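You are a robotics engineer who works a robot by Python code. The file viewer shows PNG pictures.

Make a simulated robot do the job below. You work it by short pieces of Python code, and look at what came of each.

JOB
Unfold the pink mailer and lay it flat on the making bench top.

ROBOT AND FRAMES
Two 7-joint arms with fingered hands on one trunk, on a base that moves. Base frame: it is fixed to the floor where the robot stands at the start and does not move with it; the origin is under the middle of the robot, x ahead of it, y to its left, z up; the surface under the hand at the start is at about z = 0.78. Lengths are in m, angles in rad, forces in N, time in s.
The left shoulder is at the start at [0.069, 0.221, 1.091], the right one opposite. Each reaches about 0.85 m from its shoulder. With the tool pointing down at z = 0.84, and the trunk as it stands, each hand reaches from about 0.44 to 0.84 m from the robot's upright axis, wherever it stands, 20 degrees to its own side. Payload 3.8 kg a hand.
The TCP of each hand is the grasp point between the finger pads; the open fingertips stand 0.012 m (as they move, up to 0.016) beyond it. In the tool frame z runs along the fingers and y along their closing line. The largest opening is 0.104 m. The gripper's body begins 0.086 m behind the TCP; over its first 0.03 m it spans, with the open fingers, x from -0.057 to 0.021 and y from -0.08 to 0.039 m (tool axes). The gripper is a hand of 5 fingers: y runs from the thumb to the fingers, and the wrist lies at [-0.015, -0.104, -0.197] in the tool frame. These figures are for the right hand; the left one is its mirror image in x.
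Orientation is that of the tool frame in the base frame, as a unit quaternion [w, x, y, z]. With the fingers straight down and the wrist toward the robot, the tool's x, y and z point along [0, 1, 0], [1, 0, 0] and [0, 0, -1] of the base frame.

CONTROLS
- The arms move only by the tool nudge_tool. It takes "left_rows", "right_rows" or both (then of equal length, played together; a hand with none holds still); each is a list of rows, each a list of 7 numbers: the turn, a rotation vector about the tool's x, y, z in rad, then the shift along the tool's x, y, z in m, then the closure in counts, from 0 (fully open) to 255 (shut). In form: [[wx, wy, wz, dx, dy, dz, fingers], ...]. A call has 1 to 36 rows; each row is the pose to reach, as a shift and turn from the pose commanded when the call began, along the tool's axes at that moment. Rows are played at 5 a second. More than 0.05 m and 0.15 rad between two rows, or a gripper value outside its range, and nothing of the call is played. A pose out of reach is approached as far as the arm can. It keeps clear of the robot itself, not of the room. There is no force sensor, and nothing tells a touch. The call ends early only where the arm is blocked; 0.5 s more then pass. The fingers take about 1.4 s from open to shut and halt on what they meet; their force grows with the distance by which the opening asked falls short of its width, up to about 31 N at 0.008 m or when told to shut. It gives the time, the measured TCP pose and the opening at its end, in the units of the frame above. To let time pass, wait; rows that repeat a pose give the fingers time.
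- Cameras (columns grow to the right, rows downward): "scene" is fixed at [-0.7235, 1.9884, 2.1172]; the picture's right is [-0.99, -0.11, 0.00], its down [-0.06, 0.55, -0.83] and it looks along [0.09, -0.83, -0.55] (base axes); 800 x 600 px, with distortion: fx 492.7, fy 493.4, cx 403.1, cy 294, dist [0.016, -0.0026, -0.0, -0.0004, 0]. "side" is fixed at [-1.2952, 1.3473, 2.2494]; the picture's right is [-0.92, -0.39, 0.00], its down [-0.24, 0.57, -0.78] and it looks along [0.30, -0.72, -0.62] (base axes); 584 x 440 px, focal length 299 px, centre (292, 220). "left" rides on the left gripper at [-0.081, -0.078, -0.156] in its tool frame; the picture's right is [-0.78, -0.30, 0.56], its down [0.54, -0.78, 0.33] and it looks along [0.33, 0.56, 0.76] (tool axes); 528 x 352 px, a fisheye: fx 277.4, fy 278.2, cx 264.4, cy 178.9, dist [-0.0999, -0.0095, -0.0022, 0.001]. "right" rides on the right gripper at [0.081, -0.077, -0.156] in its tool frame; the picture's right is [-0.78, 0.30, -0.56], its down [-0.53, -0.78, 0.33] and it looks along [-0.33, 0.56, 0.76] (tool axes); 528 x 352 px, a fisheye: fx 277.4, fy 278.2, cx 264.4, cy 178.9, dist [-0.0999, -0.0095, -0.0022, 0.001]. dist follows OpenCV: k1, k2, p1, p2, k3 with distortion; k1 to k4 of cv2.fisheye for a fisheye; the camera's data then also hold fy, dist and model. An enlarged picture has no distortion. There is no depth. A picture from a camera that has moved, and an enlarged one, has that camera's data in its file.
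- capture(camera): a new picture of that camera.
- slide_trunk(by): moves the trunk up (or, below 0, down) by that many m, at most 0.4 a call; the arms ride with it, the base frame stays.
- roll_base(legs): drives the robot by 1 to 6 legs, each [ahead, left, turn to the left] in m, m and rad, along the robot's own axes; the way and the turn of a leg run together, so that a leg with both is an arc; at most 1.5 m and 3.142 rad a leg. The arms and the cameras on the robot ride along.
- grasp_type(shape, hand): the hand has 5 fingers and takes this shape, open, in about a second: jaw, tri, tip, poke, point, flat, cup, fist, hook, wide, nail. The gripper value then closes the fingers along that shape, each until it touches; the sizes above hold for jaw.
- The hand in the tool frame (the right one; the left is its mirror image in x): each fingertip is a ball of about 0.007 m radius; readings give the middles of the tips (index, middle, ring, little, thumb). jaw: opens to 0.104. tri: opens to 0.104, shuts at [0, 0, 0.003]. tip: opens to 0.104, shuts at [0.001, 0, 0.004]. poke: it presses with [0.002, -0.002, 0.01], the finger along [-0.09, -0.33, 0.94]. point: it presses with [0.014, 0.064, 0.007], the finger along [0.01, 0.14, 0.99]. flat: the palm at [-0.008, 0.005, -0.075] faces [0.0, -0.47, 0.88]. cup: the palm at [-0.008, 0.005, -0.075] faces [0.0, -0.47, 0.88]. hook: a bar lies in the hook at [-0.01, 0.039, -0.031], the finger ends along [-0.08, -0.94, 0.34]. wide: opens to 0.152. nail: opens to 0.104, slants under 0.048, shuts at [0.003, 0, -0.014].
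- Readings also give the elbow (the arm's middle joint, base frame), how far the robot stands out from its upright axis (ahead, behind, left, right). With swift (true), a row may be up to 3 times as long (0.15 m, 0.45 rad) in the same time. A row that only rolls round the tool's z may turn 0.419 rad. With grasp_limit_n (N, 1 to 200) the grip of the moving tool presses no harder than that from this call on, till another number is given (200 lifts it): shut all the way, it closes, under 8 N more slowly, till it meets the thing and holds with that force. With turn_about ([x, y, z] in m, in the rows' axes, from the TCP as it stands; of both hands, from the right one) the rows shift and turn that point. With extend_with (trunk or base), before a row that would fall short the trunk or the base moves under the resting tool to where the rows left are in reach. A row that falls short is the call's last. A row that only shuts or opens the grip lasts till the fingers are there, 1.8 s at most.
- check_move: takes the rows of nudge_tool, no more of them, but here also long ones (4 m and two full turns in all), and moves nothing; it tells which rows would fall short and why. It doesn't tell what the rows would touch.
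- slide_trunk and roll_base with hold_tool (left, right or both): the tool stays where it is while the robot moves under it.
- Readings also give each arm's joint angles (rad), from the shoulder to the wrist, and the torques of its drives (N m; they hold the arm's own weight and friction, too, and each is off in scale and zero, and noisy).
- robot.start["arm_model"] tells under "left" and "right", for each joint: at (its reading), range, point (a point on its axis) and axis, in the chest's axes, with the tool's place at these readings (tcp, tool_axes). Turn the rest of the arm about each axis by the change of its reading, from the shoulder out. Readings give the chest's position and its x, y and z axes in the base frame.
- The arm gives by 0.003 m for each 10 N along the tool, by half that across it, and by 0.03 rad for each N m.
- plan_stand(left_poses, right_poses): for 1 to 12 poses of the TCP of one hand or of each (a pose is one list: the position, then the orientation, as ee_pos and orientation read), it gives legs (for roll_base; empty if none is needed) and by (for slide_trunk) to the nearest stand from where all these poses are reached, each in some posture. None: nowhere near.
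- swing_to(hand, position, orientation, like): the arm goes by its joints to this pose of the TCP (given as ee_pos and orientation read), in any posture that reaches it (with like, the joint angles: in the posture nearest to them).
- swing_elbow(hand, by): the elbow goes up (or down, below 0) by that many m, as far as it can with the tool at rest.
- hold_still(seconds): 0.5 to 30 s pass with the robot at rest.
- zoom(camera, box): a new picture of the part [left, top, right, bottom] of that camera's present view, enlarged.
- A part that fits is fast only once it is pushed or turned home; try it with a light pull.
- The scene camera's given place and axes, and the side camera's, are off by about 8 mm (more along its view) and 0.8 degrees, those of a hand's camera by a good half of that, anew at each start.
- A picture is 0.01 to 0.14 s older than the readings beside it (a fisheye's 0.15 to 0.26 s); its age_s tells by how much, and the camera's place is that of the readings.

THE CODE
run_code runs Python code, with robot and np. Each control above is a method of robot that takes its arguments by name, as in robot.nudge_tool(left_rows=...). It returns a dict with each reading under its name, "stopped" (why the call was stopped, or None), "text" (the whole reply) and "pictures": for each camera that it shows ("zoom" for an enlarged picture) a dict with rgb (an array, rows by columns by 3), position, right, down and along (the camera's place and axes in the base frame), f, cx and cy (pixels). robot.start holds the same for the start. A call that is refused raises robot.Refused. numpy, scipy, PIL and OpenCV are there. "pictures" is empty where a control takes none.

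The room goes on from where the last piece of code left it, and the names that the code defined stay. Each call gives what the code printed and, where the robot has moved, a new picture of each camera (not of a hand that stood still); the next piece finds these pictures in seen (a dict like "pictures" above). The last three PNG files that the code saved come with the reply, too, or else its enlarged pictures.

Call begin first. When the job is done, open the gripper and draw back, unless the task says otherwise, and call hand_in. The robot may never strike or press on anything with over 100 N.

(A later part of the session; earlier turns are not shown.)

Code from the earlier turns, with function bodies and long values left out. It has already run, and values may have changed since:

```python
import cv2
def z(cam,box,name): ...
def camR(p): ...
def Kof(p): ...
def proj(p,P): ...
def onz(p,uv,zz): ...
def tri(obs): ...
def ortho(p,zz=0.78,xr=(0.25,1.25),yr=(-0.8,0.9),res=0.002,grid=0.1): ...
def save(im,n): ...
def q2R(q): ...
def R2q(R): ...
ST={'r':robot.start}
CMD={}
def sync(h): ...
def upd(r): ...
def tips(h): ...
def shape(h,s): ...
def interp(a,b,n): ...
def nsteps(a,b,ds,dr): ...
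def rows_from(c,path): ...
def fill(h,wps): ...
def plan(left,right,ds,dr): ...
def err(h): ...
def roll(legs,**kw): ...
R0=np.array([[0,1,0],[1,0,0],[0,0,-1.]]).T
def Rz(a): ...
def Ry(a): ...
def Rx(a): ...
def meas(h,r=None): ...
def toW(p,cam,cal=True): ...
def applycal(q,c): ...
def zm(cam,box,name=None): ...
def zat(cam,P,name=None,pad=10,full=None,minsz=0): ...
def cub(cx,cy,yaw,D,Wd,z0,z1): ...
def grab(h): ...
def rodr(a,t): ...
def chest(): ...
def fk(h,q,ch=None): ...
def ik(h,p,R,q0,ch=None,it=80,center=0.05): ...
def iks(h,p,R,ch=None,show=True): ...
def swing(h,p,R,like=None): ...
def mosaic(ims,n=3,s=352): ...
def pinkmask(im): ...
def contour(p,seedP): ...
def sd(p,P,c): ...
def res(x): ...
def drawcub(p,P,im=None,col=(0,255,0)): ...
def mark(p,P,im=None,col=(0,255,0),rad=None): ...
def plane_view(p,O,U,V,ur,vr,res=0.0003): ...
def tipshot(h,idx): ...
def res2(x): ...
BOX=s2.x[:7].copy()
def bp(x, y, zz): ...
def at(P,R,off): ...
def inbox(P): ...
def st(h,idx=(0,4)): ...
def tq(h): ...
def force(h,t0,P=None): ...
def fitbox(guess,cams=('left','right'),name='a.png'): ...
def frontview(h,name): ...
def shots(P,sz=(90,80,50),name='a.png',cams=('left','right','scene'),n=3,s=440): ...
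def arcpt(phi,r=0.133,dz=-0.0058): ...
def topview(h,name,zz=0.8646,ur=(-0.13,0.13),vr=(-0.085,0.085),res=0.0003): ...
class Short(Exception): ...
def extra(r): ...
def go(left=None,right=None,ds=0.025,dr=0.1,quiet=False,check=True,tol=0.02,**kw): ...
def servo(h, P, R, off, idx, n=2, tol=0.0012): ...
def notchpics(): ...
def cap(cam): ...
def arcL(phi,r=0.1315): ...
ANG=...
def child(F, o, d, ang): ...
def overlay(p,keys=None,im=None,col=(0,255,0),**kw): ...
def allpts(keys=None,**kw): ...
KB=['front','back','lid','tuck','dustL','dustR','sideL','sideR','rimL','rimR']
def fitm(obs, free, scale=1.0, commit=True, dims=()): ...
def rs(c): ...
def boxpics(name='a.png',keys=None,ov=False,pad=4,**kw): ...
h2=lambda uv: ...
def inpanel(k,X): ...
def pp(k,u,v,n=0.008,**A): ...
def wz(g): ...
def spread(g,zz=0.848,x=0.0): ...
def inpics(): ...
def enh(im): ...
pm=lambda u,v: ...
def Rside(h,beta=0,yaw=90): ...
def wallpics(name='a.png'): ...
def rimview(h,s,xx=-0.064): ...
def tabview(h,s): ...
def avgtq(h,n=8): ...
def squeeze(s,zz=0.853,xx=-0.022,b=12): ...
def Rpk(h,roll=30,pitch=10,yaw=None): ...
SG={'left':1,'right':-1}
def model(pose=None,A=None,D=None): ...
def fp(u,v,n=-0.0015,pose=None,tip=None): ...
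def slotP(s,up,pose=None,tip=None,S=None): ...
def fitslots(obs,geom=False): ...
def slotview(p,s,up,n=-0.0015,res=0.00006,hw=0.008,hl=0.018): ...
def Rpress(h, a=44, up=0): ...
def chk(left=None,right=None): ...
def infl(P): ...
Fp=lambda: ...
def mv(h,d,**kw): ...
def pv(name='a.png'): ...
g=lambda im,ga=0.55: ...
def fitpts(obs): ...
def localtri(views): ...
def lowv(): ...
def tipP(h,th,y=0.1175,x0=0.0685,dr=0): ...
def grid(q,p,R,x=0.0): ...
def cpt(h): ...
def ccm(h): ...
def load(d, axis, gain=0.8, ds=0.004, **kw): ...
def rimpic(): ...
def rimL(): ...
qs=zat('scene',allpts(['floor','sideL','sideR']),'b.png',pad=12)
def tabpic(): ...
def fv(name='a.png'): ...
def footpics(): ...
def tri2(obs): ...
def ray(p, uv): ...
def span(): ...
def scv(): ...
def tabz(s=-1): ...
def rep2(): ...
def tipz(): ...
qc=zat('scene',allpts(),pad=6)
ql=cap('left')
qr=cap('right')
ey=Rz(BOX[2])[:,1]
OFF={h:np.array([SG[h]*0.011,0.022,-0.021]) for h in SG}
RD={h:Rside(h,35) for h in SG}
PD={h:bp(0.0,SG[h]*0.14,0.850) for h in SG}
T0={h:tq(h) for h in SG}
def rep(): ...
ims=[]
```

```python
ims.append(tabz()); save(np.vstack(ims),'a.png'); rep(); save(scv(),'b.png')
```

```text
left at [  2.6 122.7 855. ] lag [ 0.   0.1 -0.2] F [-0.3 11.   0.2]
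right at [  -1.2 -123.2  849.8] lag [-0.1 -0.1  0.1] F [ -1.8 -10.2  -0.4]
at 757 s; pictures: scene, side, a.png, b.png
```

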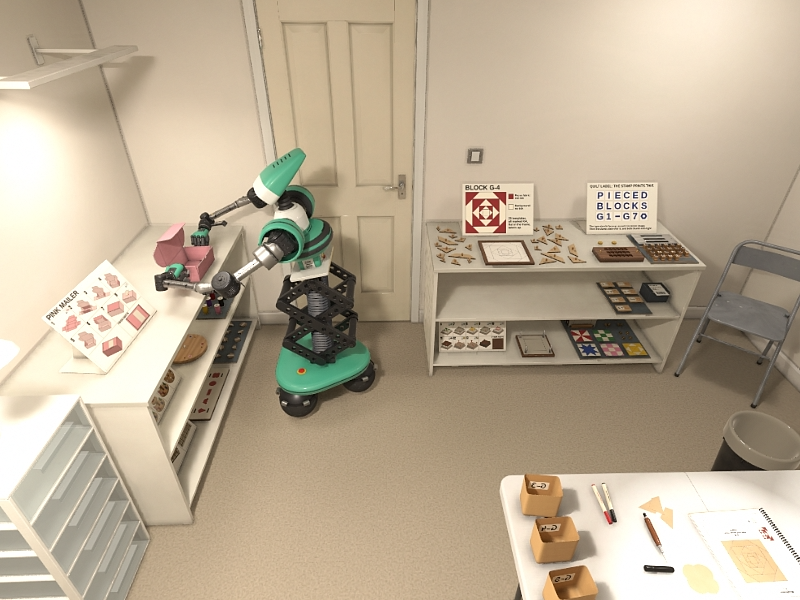

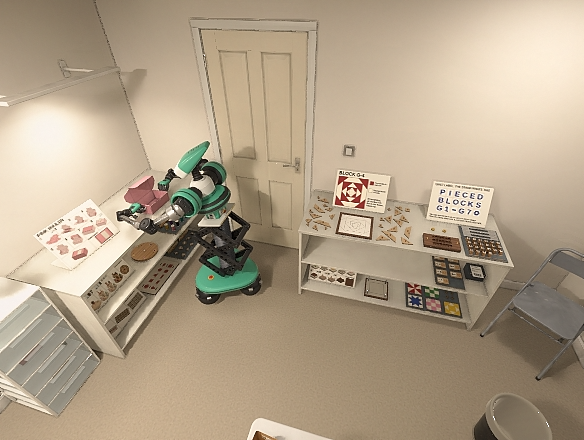

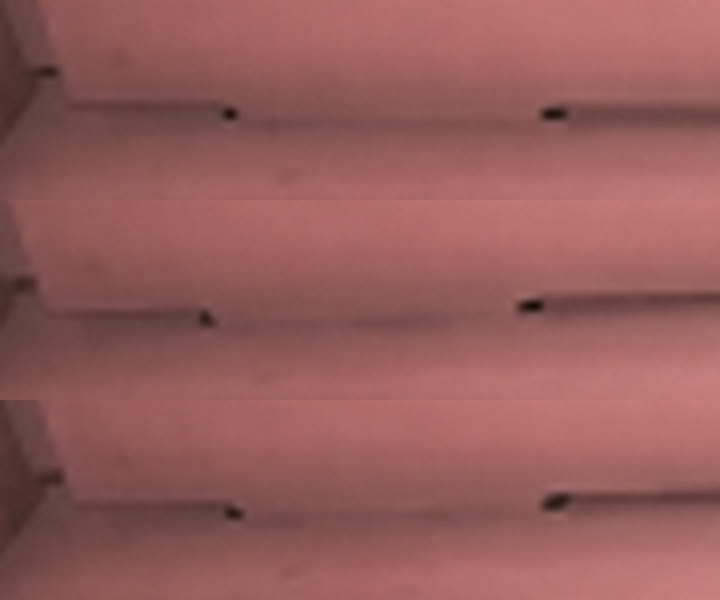

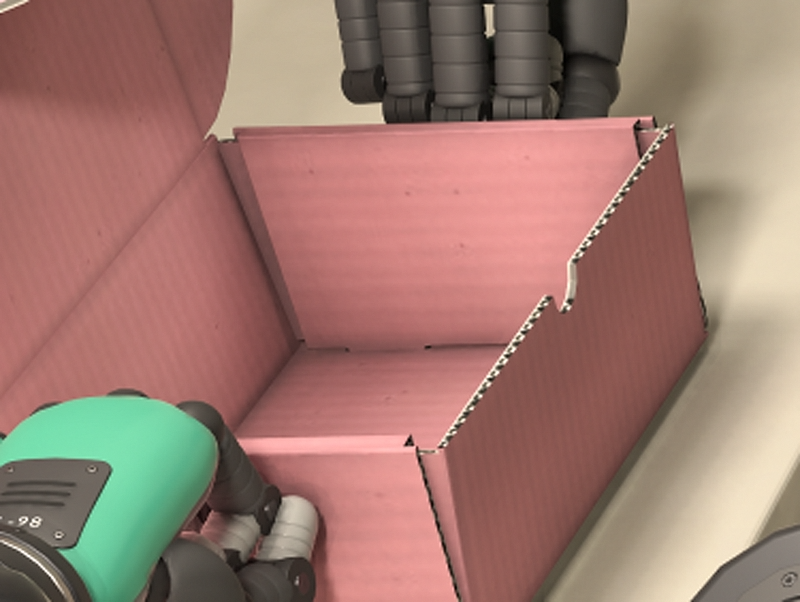

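```python
go(**{h:[(CMD[h][0]+SG[h]*0.008*ey,CMD[h][1])] for h in SG},ds=0.002,quiet=True,check=False,tol=0.07)
go(**{h:[(CMD[h][0]+SG[h]*0.01*ey,CMD[h][1])] for h in SG},quiet=True,check=False,tol=0.07)
for h in SG: sync(h)
go(**{h:[(CMD[h][0]+[0,0,0.10],CMD[h][1])] for h in SG},quiet=True)
for h in SG: shape(h,'jaw')
go(**{h:[(CMD[h][0],CMD[h][1],110)] for h in SG},quiet=True)
OFF={h:np.array(ST['r'][h+'_fingertips'])[:2].mean(0) for h in SG}; print(OFF)
RD={h:Rside(h,47) for h in SG}
go(**{h:[at(bp(-0.008,SG[h]*0.086,0.93),RD[h],OFF[h])] for h in SG},quiet=True)
qc=zat('scene',allpts(),pad=6); save(overlay(qc,KB),'a.png')
ql=cap('left'); qr=cap('right'); save(overlay(ql,KB),'b.png'); save(overlay(qr,KB),'c.png')
for h in SG: print([inbox(t) for t in tips(h)])
```

```text
{'left': array([0.0024, 0.0369, 0.0044]), 'right': array([-0.0029,  0.0373,  0.0042])}
[array([-0.016 ,  0.0869,  0.9302]), array([0.001 , 0.0861, 0.9303]), array([0.0183, 0.09  , 0.9327]), array([0.0343, 0.0975, 0.9422]), array([-0.0095,  0.1379,  0.8768])]
[array([-0.0154, -0.0857,  0.9311]), array([ 0.0014, -0.0851,  0.9308]), array([ 0.0177, -0.0884,  0.9338]), array([ 0.033 , -0.0966,  0.9433]), array([-0.0112, -0.1375,  0.8779])]
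at 766 s; pictures: scene, right, left, side, a.png, b.png, c.png
```

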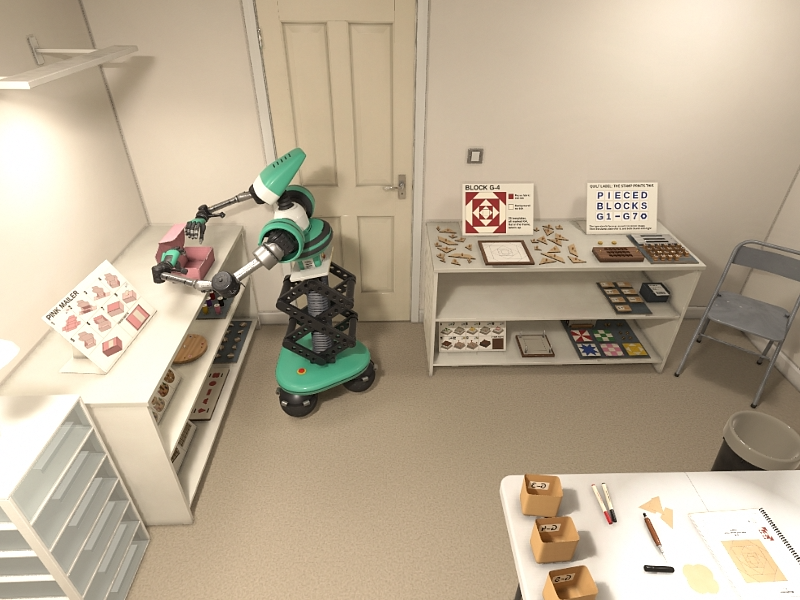

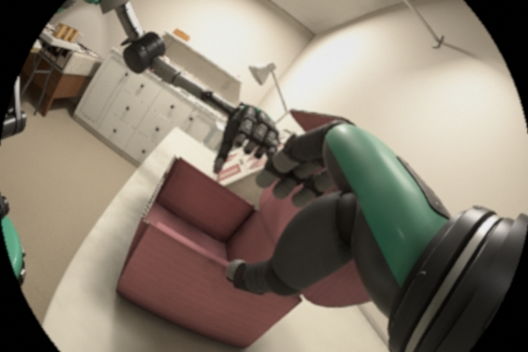

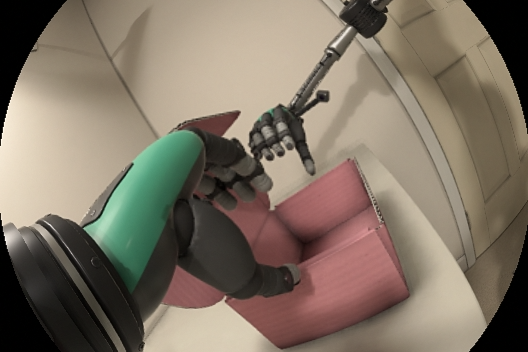

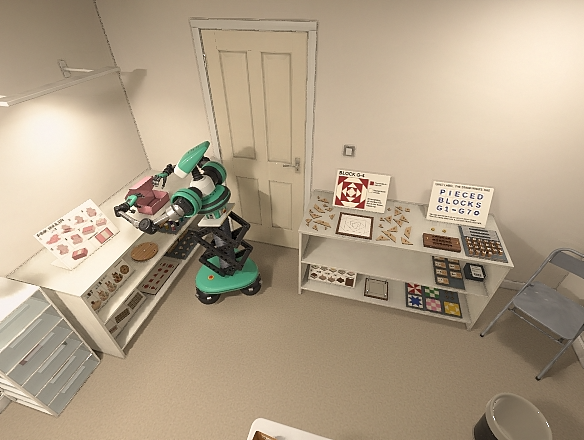

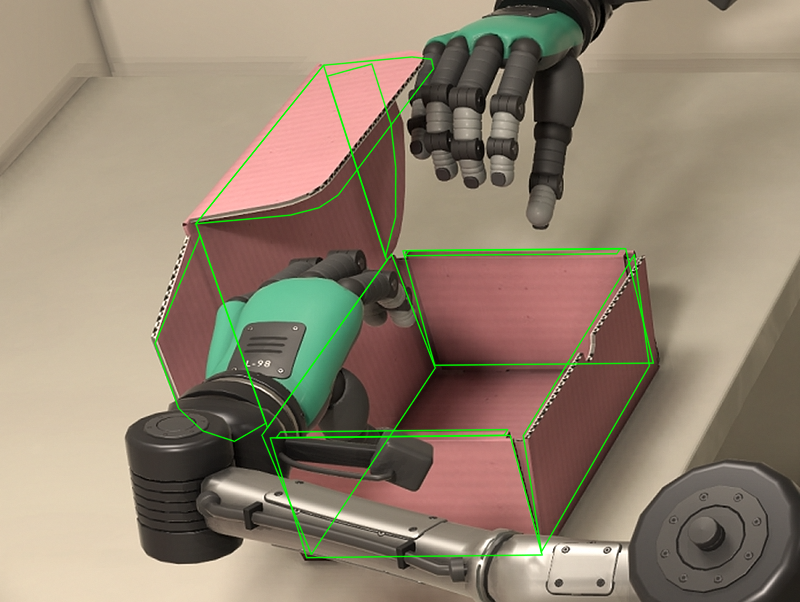

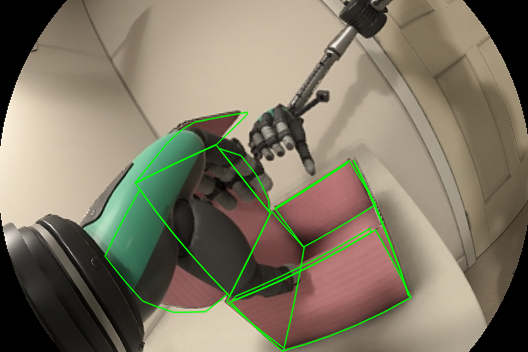

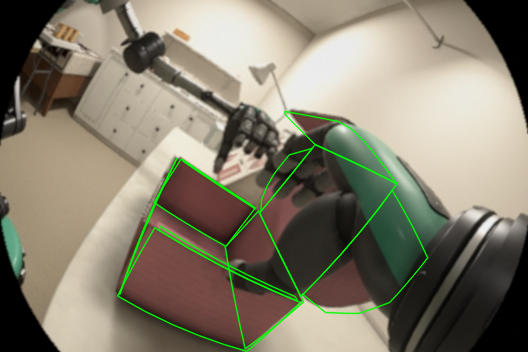

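```python
PD={h:bp(-0.008,SG[h]*0.084,0.8565) for h in SG}
go(**{h:[at(PD[h],RD[h],OFF[h])] for h in SG},ds=0.012,quiet=True)
load({'left':0,'right':0},ey); T0={h:tq(h) for h in SG}
rep2(); ims=[np.hstack([tabz(),tipz()])]
for d in (0.010,0.007,0.007,0.007):
    load({'left':d,'right':-d},ey,gain=1.0); rep2(); print('span',span()); ims.append(np.hstack([tabz(),tipz()]))
    if span()>203 or max(tips(h)[:2,2].mean() for h in SG)>0.8635: break
save(np.vstack(ims),'a.png'); save(scv(),'b.png')
```

```text
left tips [[-15.7, 83.9, 857.6], [1.3, 83.2, 857.8], [18.6, 87.0, 860.4]] give [-0.4  0.3 -0.1] lag [-1.5  0.4 -1.3] F [0. 0. 0.]
right tips [[-15.9, -83.6, 856.6], [0.9, -82.9, 856.3], [17.2, -86.0, 859.4]] give [0. 0. 0.] lag [-1.2 -0.8 -0.1] F [0. 0. 0.]
left tips [[-17.3, 94.6, 856.2], [-0.3, 93.9, 856.4], [17.0, 97.8, 858.9]] give [-0.4  0.3 -0.1] lag [-1.2 -0.3 -1. ] F [-0.1 -0.8  0.3]
right tips [[-17.2, -94.6, 857.9], [-0.4, -93.9, 857.6], [15.9, -97.2, 860.7]] give [0. 0. 0.] lag [-0.4  0.2 -1.1] F [0.2 0.2 0.3]
span 188.5
left tips [[-17.6, 98.5, 858.6], [-0.8, 99.9, 856.9], [16.4, 102.3, 861.4]] give [-0.3  1.6  0. ] lag [-0.5  0.7 -0.9] F [-0.1 -5.8  0.2]
right tips [[-18.0, -98.3, 857.9], [-0.5, -98.3, 856.2], [15.6, -101.1, 861.0]] give [ 0.3  0.9 -0.3] lag [ 0.6 -2.3 -0.7] F [-0.1  6.8  1.5]
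span 197.5
left tips [[-18.1, 98.6, 859.1], [-0.8, 99.3, 858.4], [16.1, 100.7, 862.6]] give [-0.1  1.4 -1. ] lag [ 1.7  8.8 -1.2] F [ -1.1 -16.8   0.9]
right tips [[-16.6, -98.1, 856.9], [0.1, -98.0, 856.7], [18.0, -100.2, 860.4]] give [ 0.   0.3 -0.4] lag [  0.7 -10.1  -0.7] F [-0.7 18.4  2.6]
span 197.0
left tips [[-17.0, 101.3, 858.4], [0.6, 101.5, 858.6], [16.9, 103.9, 862.6]] give [-0.3  1.5 -0.3] lag [ 4.3 12.8 -0.7] F [ -3.3 -29.6   2. ]
right tips [[-18.3, -98.9, 857.0], [-0.8, -100.1, 855.9], [15.3, -102.1, 860.1]] give [0.6 1.4 0.4] lag [  0.7 -14.3  -0.4] F [ 1.4 32.2  4.2]
span 200.9
at 775 s; pictures: scene, right, left, side, a.png, b.png
```

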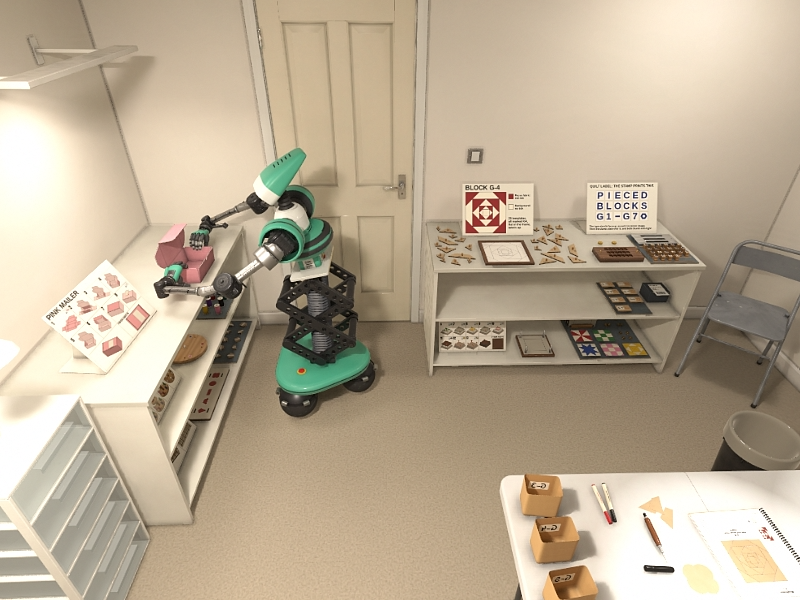

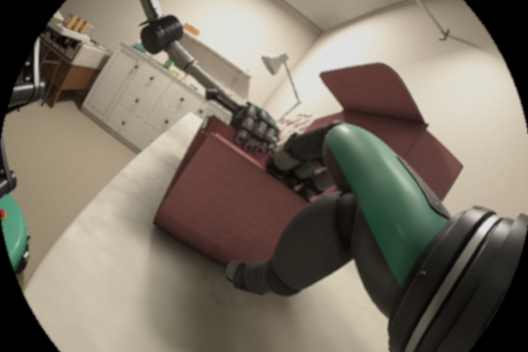

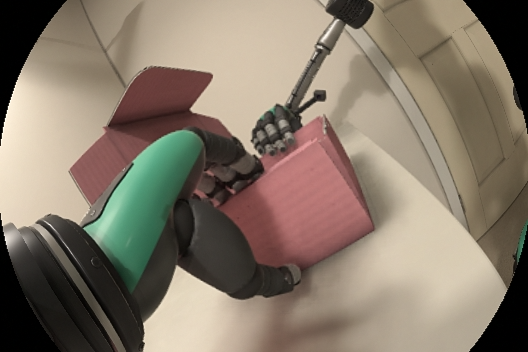

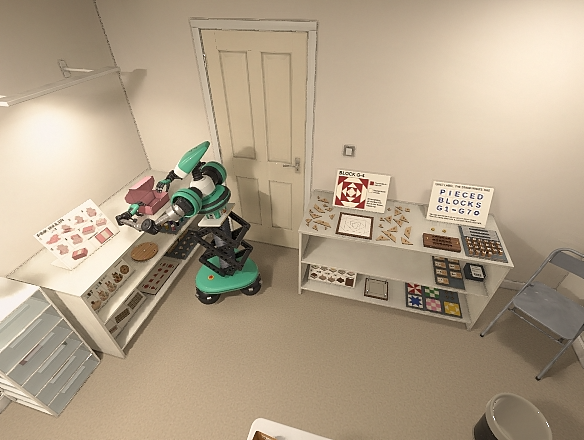

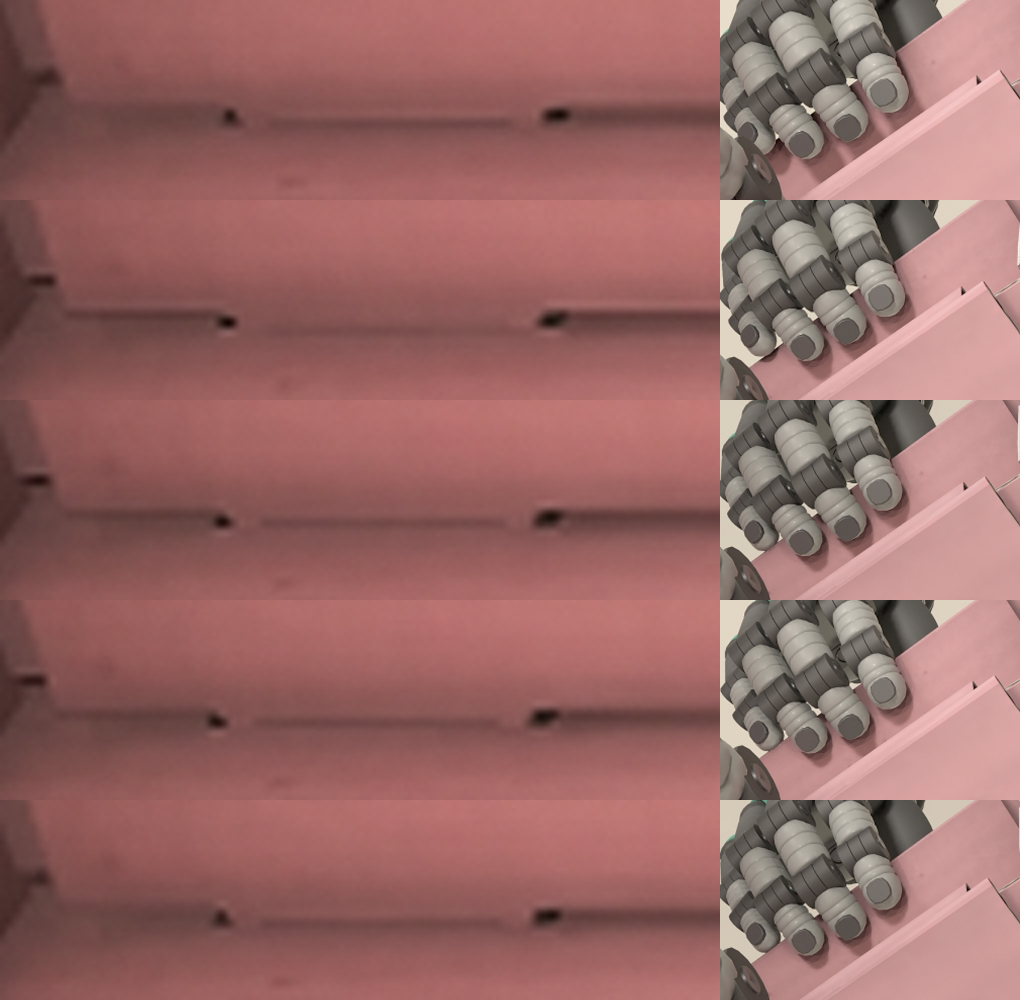

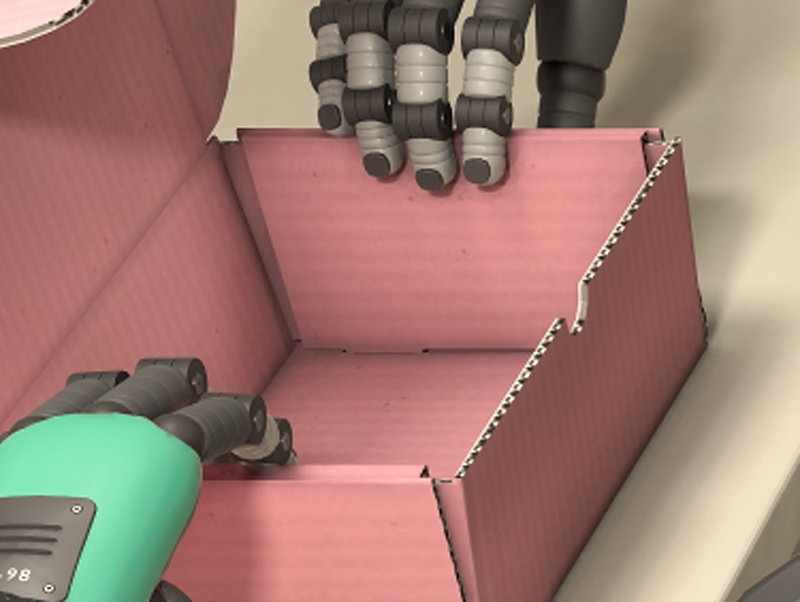

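```python
def unload(sgn,step=0.005):
    # sgn=+1: hands move outward, -1: inward; small first step lets the controller drop its lag
    for k in range(6):
        go(**{h:[(CMD[h][0]+sgn*SG[h]*step*ey,CMD[h][1])] for h in SG},ds=0.003,quiet=True,check=False,tol=0.08)
        F=[force(h,T0[h],cpt(h))@ey*SG[h] for h in SG]; print('F',np.round(F,1),'span',span())
        if max(abs(f) for f in F)<3.5: break
    for h in SG: sync(h)
unload(-1)
RD={h:Rside(h,42) for h in SG}
go(**{h:[at(bp(-0.008,SG[h]*0.086,0.86),RD[h],OFF[h])] for h in SG},ds=0.006,quiet=True)
OFF={h:OFF[h]+[0,-0.0127,0] for h in SG}
go(**{h:[at(bp(-0.008,SG[h]*0.086,0.86),RD[h],OFF[h])+(170,)] for h in SG},ds=0.002,quiet=True)
OFF={h:np.array(ST['r'][h+'_fingertips'])[:2].mean(0) for h in SG}; print(OFF)
PD={h:bp(-0.008,SG[h]*0.086,0.839) for h in SG}
go(**{h:[at(PD[h],RD[h],OFF[h])] for h in SG},ds=0.004,quiet=True)
T0={h:tq(h) for h in SG}; rep2()
for h in SG: print(inbox(tips(h)[4]),inbox(tips(h)[3]))
ims=[np.hstack([tabz(),tipz()])]
for d in (0.006,0.006):
    load({'left':d,'right':-d},ey,gain=0.8); rep2(); print('span',span()); ims.append(np.hstack([tabz(),tipz()]))
save(np.vstack(ims),'a.png'); save(scv(),'b.png')
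```

```text
F [-24.9 -27.3] span 198.8
F [-18.4 -20.4] span 195.1
F [-11.1 -12.3] span 194.6
F [-2.6 -3.3] span 190.8
{'left': array([0.0026, 0.0248, 0.0037]), 'right': array([-0.0024,  0.0239,  0.004 ])}
left tips [[-15.0, 86.8, 838.9], [2.1, 86.9, 839.3], [17.4, 89.4, 841.9]] give [ 0.1 -0.3  0.4] lag [-1.4 -0.9 -0.6] F [0. 0. 0.]
right tips [[-17.0, -86.1, 838.3], [-0.1, -87.2, 837.1], [17.1, -89.0, 841.9]] give [0.1 0.3 0.4] lag [0.5 1.1 1.1] F [0. 0. 0.]
[-0.0097  0.1254  0.8065] [0.0334 0.0957 0.8528]
[-0.011  -0.1245  0.8052] [ 0.032  -0.0956  0.8517]
left tips [[-17.5, 90.7, 839.1], [-0.0, 90.5, 839.1], [15.3, 92.8, 841.8]] give [-0.1 -0.2  0.2] lag [-0.3  1.4 -0.8] F [-0.5 -5.1  0.7]
right tips [[-16.2, -89.3, 838.5], [0.7, -90.3, 837.3], [17.9, -91.9, 842.1]] give [0.1 0.3 0.4] lag [ 0.2 -1.7  1.8] F [ 0.5  6.6 -0.2]
span 180.4
left tips [[-18.0, 93.1, 839.4], [-0.6, 92.7, 839.5], [14.8, 94.9, 842.3]] give [-0.1 -0.2  0.2] lag [ 0.8  5.1 -1.6] F [ -1.3 -14.1   0.5]
right tips [[-18.1, -91.0, 838.6], [-1.2, -92.0, 837.4], [16.0, -93.5, 842.2]] give [0.1 0.3 0.4] lag [ 2.  -6.   2.3] F [-0.1 15.7 -0.6]
span 184.4
at 786 s; pictures: scene, right, left, side, a.png, b.png
```

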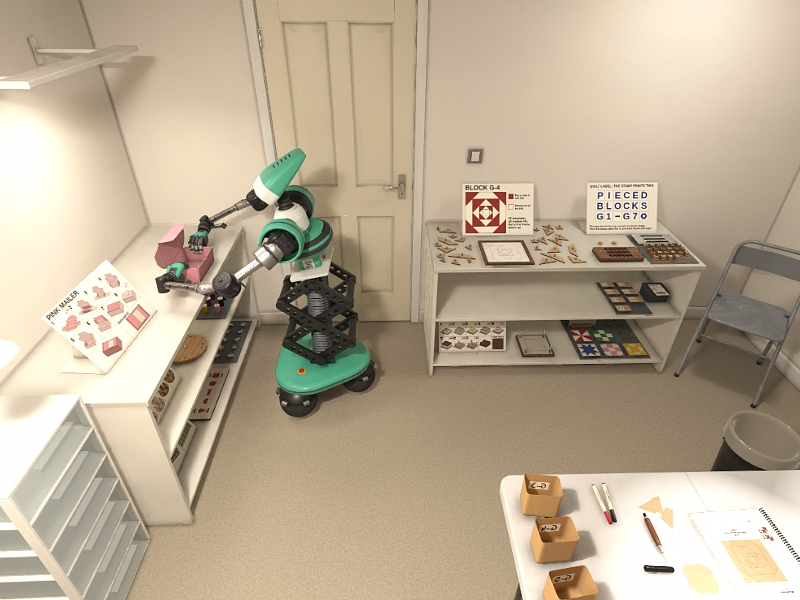

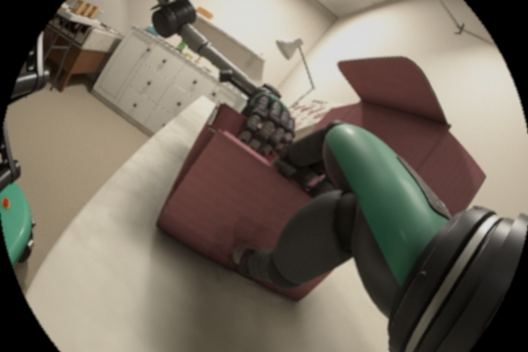

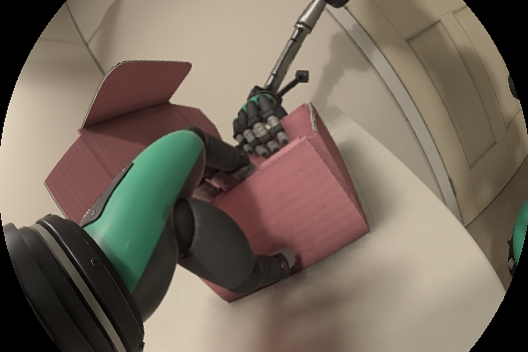

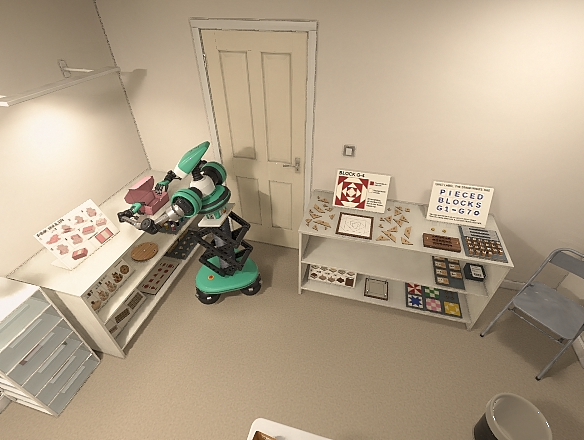

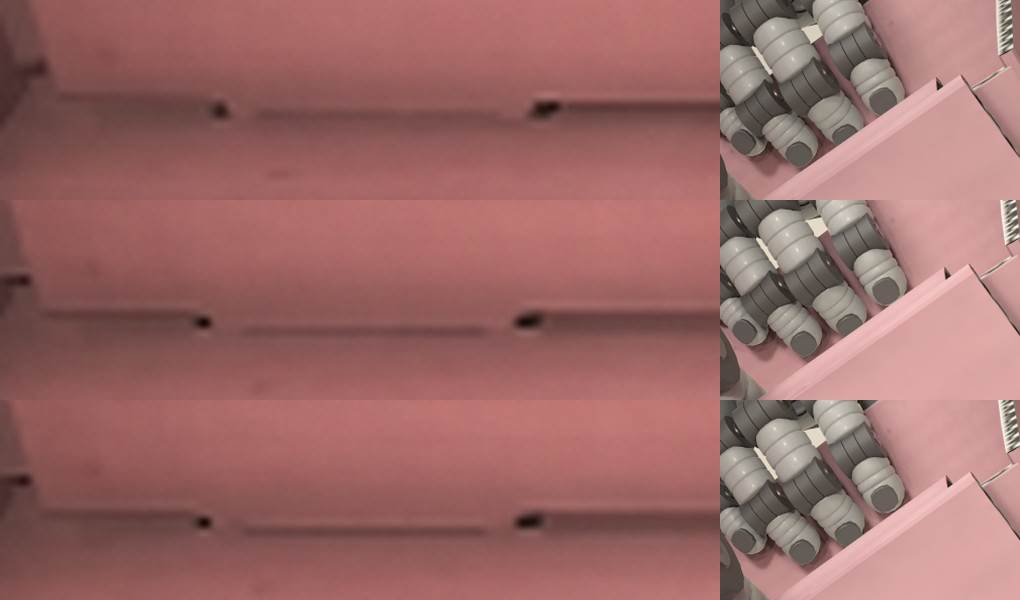

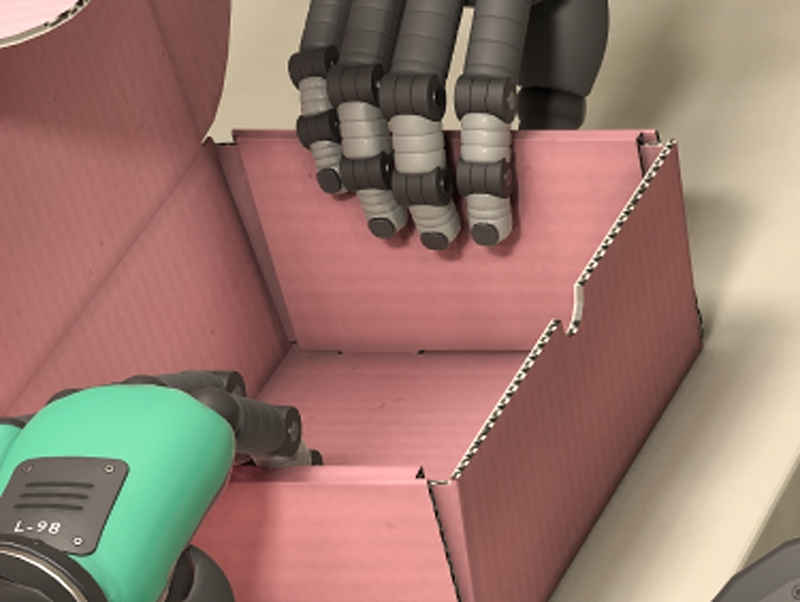

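```python
print([np.round(inbox(tips(h)[3])*1000,1) for h in SG],[np.round(inbox(tips(h)[4])*1000,1) for h in SG])
unload(-1,0.004)
RD={h:Rz(BOX[2])@Ry(-16)@Rz(-BOX[2])@Rside(h,42) for h in SG}
PD={h:bp(-0.008,SG[h]*0.089,0.840) for h in SG}
go(**{h:[at(PD[h],RD[h],OFF[h])] for h in SG},ds=0.004,dr=0.05,quiet=True)
load({'left':0.001,'right':-0.001},ey); T0={h:tq(h) for h in SG}; rep2()
for h in SG: print(inbox(tips(h)[4]),inbox(tips(h)[3]))
ims=[np.hstack([tabz(),tipz()])]
for d in (0.006,0.006,0.007):
    load({'left':d,'right':-d},ey,gain=0.8); rep2(); print('span',span(),[np.round(inbox(tips(h)[3])*1000,1) for h in SG]); ims.append(np.hstack([tabz(),tipz()]))
save(np.vstack(ims),'a.png'); save(scv(),'b.png')
```

```text
[array([ 30.1,  99.9, 855.2]), array([ 30.4, -98.6, 853.2])] [array([-11.6, 131.3, 807.3]), array([ -11.8, -129.6,  805.9])]
F [-10.6 -11.4] span 181.5
F [-6.5 -6.6] span 177.2
F [-1.7 -2.6] span 173.4
left tips [[-16.7, 90.4, 836.3], [1.7, 90.0, 840.2], [15.7, 92.4, 847.0]] give [-0.7  0.1 -0.5] lag [-1.8  0.1  2.8] F [0. 0. 0.]
right tips [[-16.1, -90.3, 838.0], [0.4, -91.4, 841.0], [15.7, -93.1, 850.2]] give [-0.1  0.4  0.3] lag [-2.   1.3  2.4] F [0. 0. 0.]
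[-0.0006  0.1287  0.8058] [0.0282 0.0992 0.8618]
[-0.0014 -0.1287  0.8073] [ 0.0278 -0.0995  0.8641]
left tips [[-17.6, 90.5, 839.3], [-0.7, 92.4, 841.9], [13.3, 94.7, 848.6]] give [0.2 1.3 0. ] lag [-0.4  3.5  2.4] F [ 0.2 -7.8  0.4]
right tips [[-16.7, -91.4, 840.8], [0.3, -93.5, 842.9], [15.5, -95.3, 852.2]] give [0.1 1.1 0.1] lag [-2.  -2.6  0.9] F [0.9 7.9 0. ]
span 183.9 [array([ 24.9, 100.6, 864. ]), array([  27.5, -101.7,  866.2])]
left tips [[-16.5, 90.7, 839.5], [0.8, 92.5, 842.7], [14.8, 94.8, 849.5]] give [-0.1  1.1  0.2] lag [-1.   9.4  1.8] F [ -0.  -16.5   1.2]
right tips [[-17.9, -90.9, 840.3], [-1.0, -94.6, 841.7], [14.3, -96.2, 851.0]] give [-0.1  2.   0.4] lag [-0.8 -7.4  0.8] F [ 1.5 18.4  1.4]
span 184.4 [array([ 27.6,  99.9, 864.7]), array([  25.7, -101.7,  865.2])]
left tips [[-18.7, 91.7, 842.2], [-0.9, 95.9, 844.0], [13.0, 98.3, 850.9]] give [-0.1  2.5  0.3] lag [ 1.4 13.1 -0.2] F [  0.5 -27.3   3.9]
right tips [[-18.1, -92.3, 841.1], [0.3, -95.6, 843.3], [15.5, -97.3, 852.7]] give [0.7 1.6 0.4] lag [ -1.2 -13.5  -1. ] F [ 1.8 28.8  4. ]
span 187.7 [array([ 25.7, 103.9, 866.5]), array([  27.3, -103.9,  866.3])]
at 796 s; pictures: scene, right, left, side, a.png, b.png
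```

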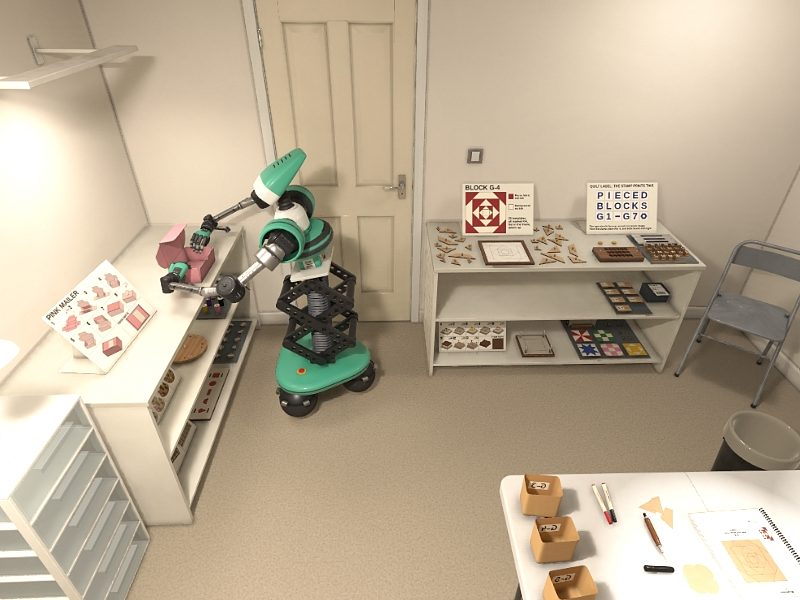

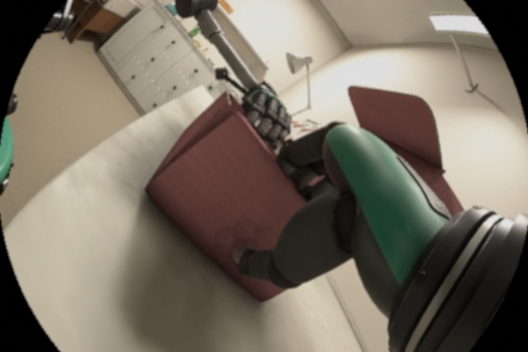

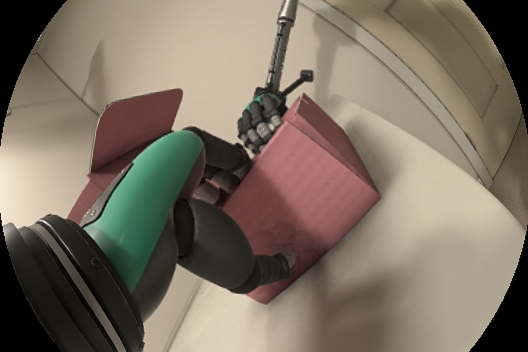

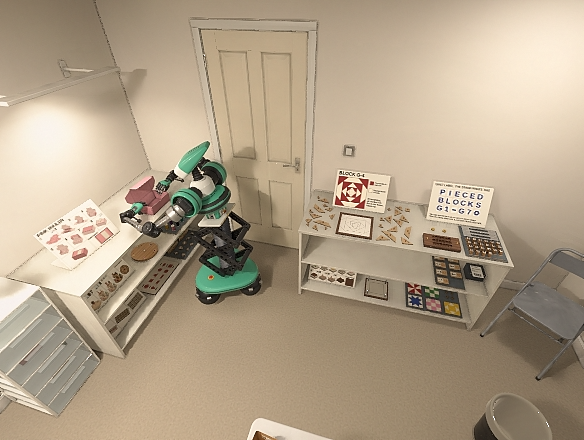

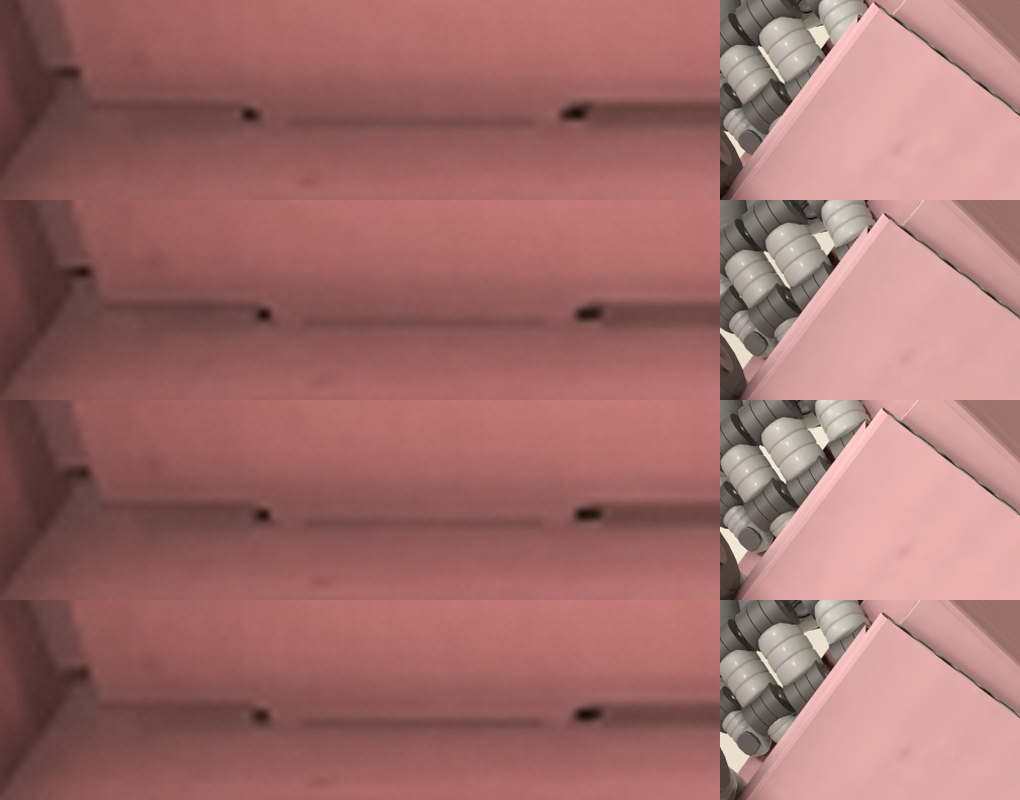

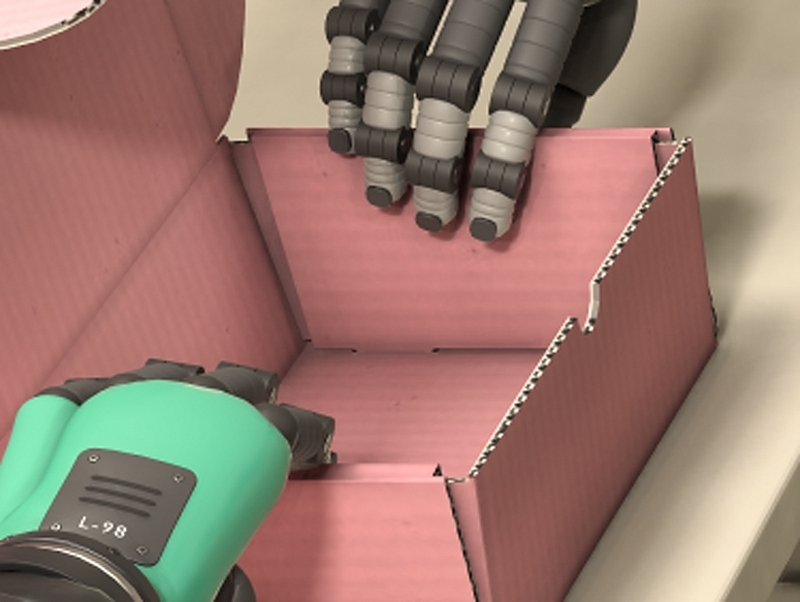

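```python
ims=[]
try:
    for d in (0.006,0.005):
        load({'left':d,'right':-d},ey,gain=1.0); rep2(); print('span',span()); ims.append(np.hstack([tabz(),tipz()]))
    upd(robot.hold_still(seconds=2)); rep2(); print('span',span()); ims.append(np.hstack([tabz(),tipz()]))
except Short as e: print(e)
save(np.vstack(ims),'a.png'); save(scv(),'b.png')
```

```text
left tips [[-18.7, 94.8, 842.8], [-0.4, 96.9, 845.4], [13.6, 99.3, 852.2]] give [-0.5  1.5 -0.1] lag [ 1.7 18.1 -5.1] F [  0.7 -37.9   9.2]
right tips [[-17.0, -93.8, 841.0], [-0.8, -98.0, 841.9], [14.4, -99.5, 851.3]] give [-0.5  2.3  0.5] lag [ -0.2 -17.1  -1.2] F [ 2.1 39.8  7. ]
span 191.7
NOTE stopped in row 2 (left hand): the arm was blocked; the commanded pose is now the measured one
left err [ -2.9416 -28.1677  11.9725] [ 2.0025 -0.509   0.9392]
right err [-0.0996 29.4618  8.0713] [-2.0156  0.1346  0.0234]
stopped: stopped in row 2 (left hand): the arm was blocked; the commanded pose is now the measured one
at 799 s; pictures: scene, right, left, side, a.png, b.png
```

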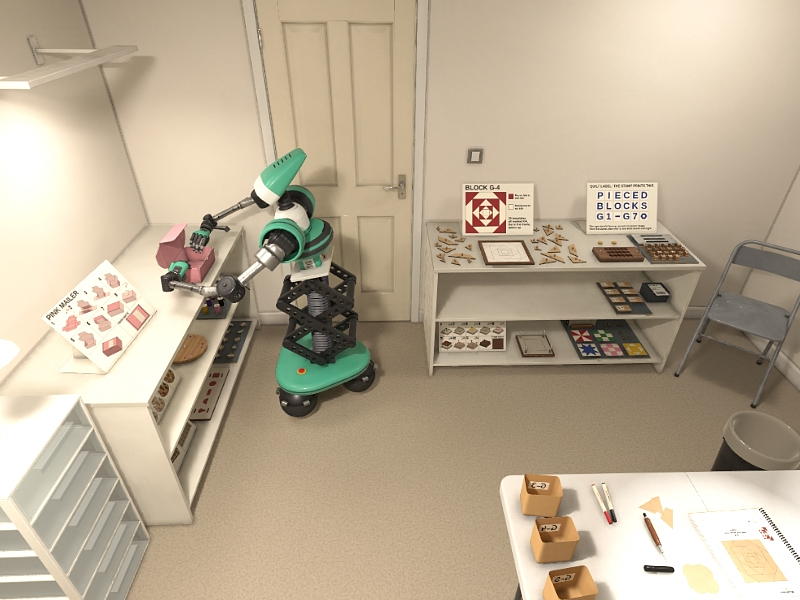

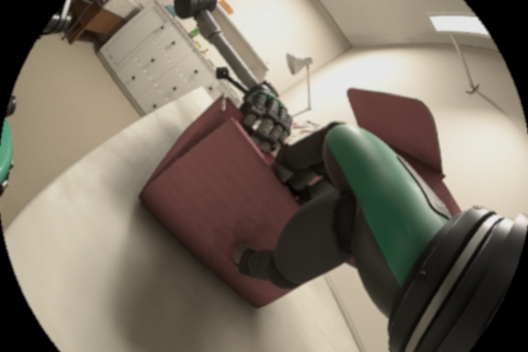

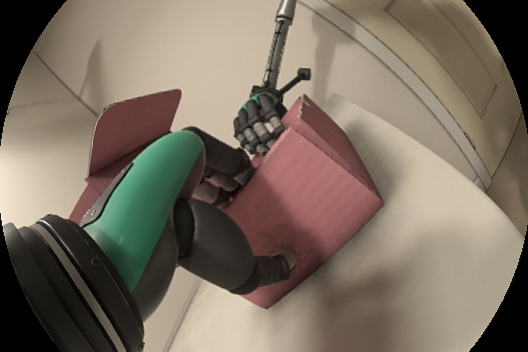

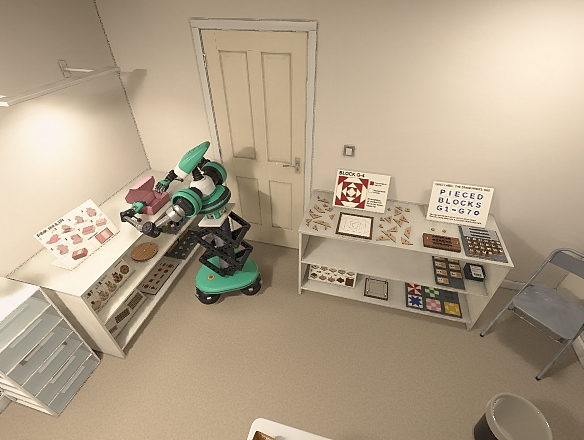

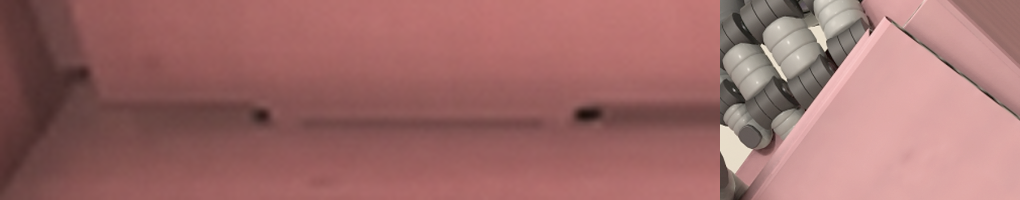

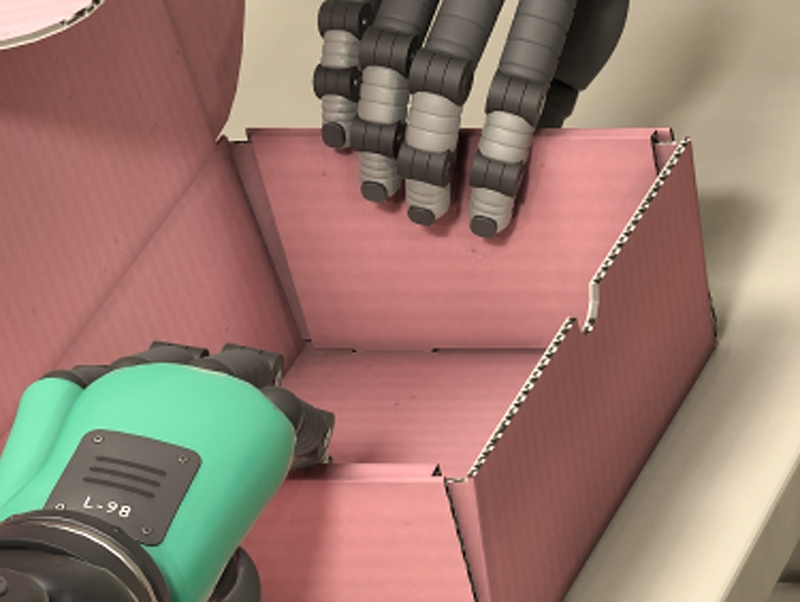

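```python
unload(-1,0.003)
import os,glob
print(os.getcwd()); fs=sorted(glob.glob('*.png'),key=os.path.getmtime); print(len(fs),fs[:20],fs[-20:])
```

```text
F [-4.7 -4.9] span 185.1
F [-1.9 -1.3] span 184.8
/workdir/runs/start0
3 ['c.png', 'a.png', 'b.png'] ['c.png', 'a.png', 'b.png']
at 801 s; pictures: scene, side
```

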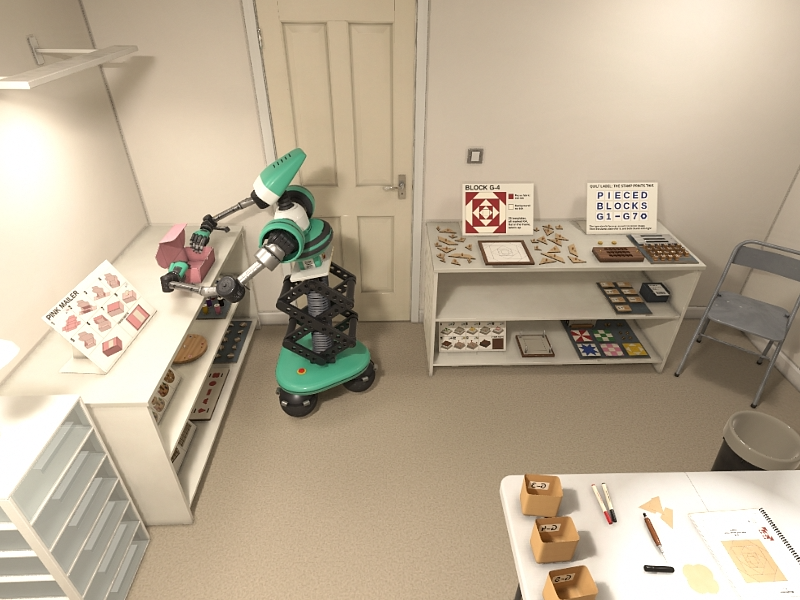

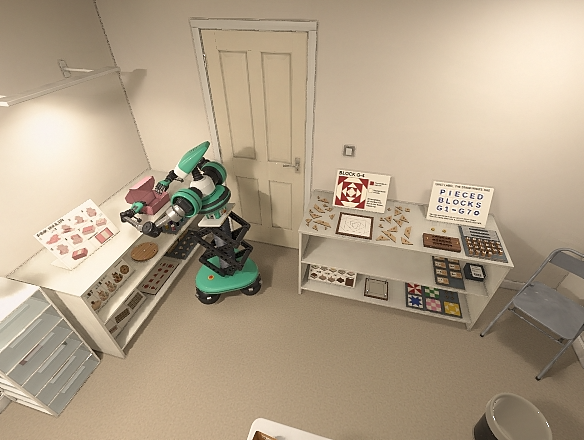

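```python
u=proj(qs,[0.6054+0.036,-0.1309-0.104,0.783])[0].astype(int)
old=cv2.resize(qs['rgb'][u[1]-25:u[1]+25,u[0]-90:u[0]+90],None,fx=4,fy=4,interpolation=cv2.INTER_CUBIC)
go(**{h:[(CMD[h][0]-SG[h]*0.004*ey+[0,0,0.01],CMD[h][1]),(CMD[h][0]-SG[h]*0.004*ey+[0,0,0.085],CMD[h][1])] for h in SG},ds=0.012,quiet=True)
go(**{h:[(bp(-0.01,SG[h]*0.19,0.90),Rz(-SG[h]*40)@Ry(-40)@R0,170)] for h in SG},quiet=True)
for h in SG: shape(h,'fist')
W={}
for h in SG:
    R=Rz(BOX[2]-SG[h]*8)@Ry(-42)@R0; W[h]=[at(bp(-0.16,SG[h]*0.108,0.872),R,(-SG[h]*0.081,-0.078,-0.156))]
    print(inbox(W[h][0][0]))
go(**W)
def endview(h,s=None):
    s=s or SG[h]; q=zat(h,[bp(-0.065,s*0.109,0.858)],minsz=56)
    return g(plane_view(q,bp(-0.0635,s*0.109,0.863),-Rz(BOX[2])[:,1],[0,0,1],(-0.012,0.012),(-0.016,0.008),res=0.00005),0.75),q
a,qa=endview('left'); b,qb=endview('right')
save(np.hstack([a,b]),'a.png'); save(np.hstack([qa['rgb'],qb['rgb']]),'b.png'); save(np.vstack([old,tabz()]),'c.png'); print(qs['f'])
```

```text
[0.012  0.1656 0.8083]
[ 0.012  -0.1656  0.8083]
left p [0.5766 0.0156 0.8063] err [ 0.9 -1.3 -2. ] [-0.1  0.3  0. ] w 0.0
right p [ 0.5754 -0.3159  0.8041] err [ 0.8 -1.6 -4.2] [ 0.3  0.2 -0. ] w 0.0963
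4877.8
at 812 s; pictures: scene, right, left, side, a.png, b.png, c.png
```

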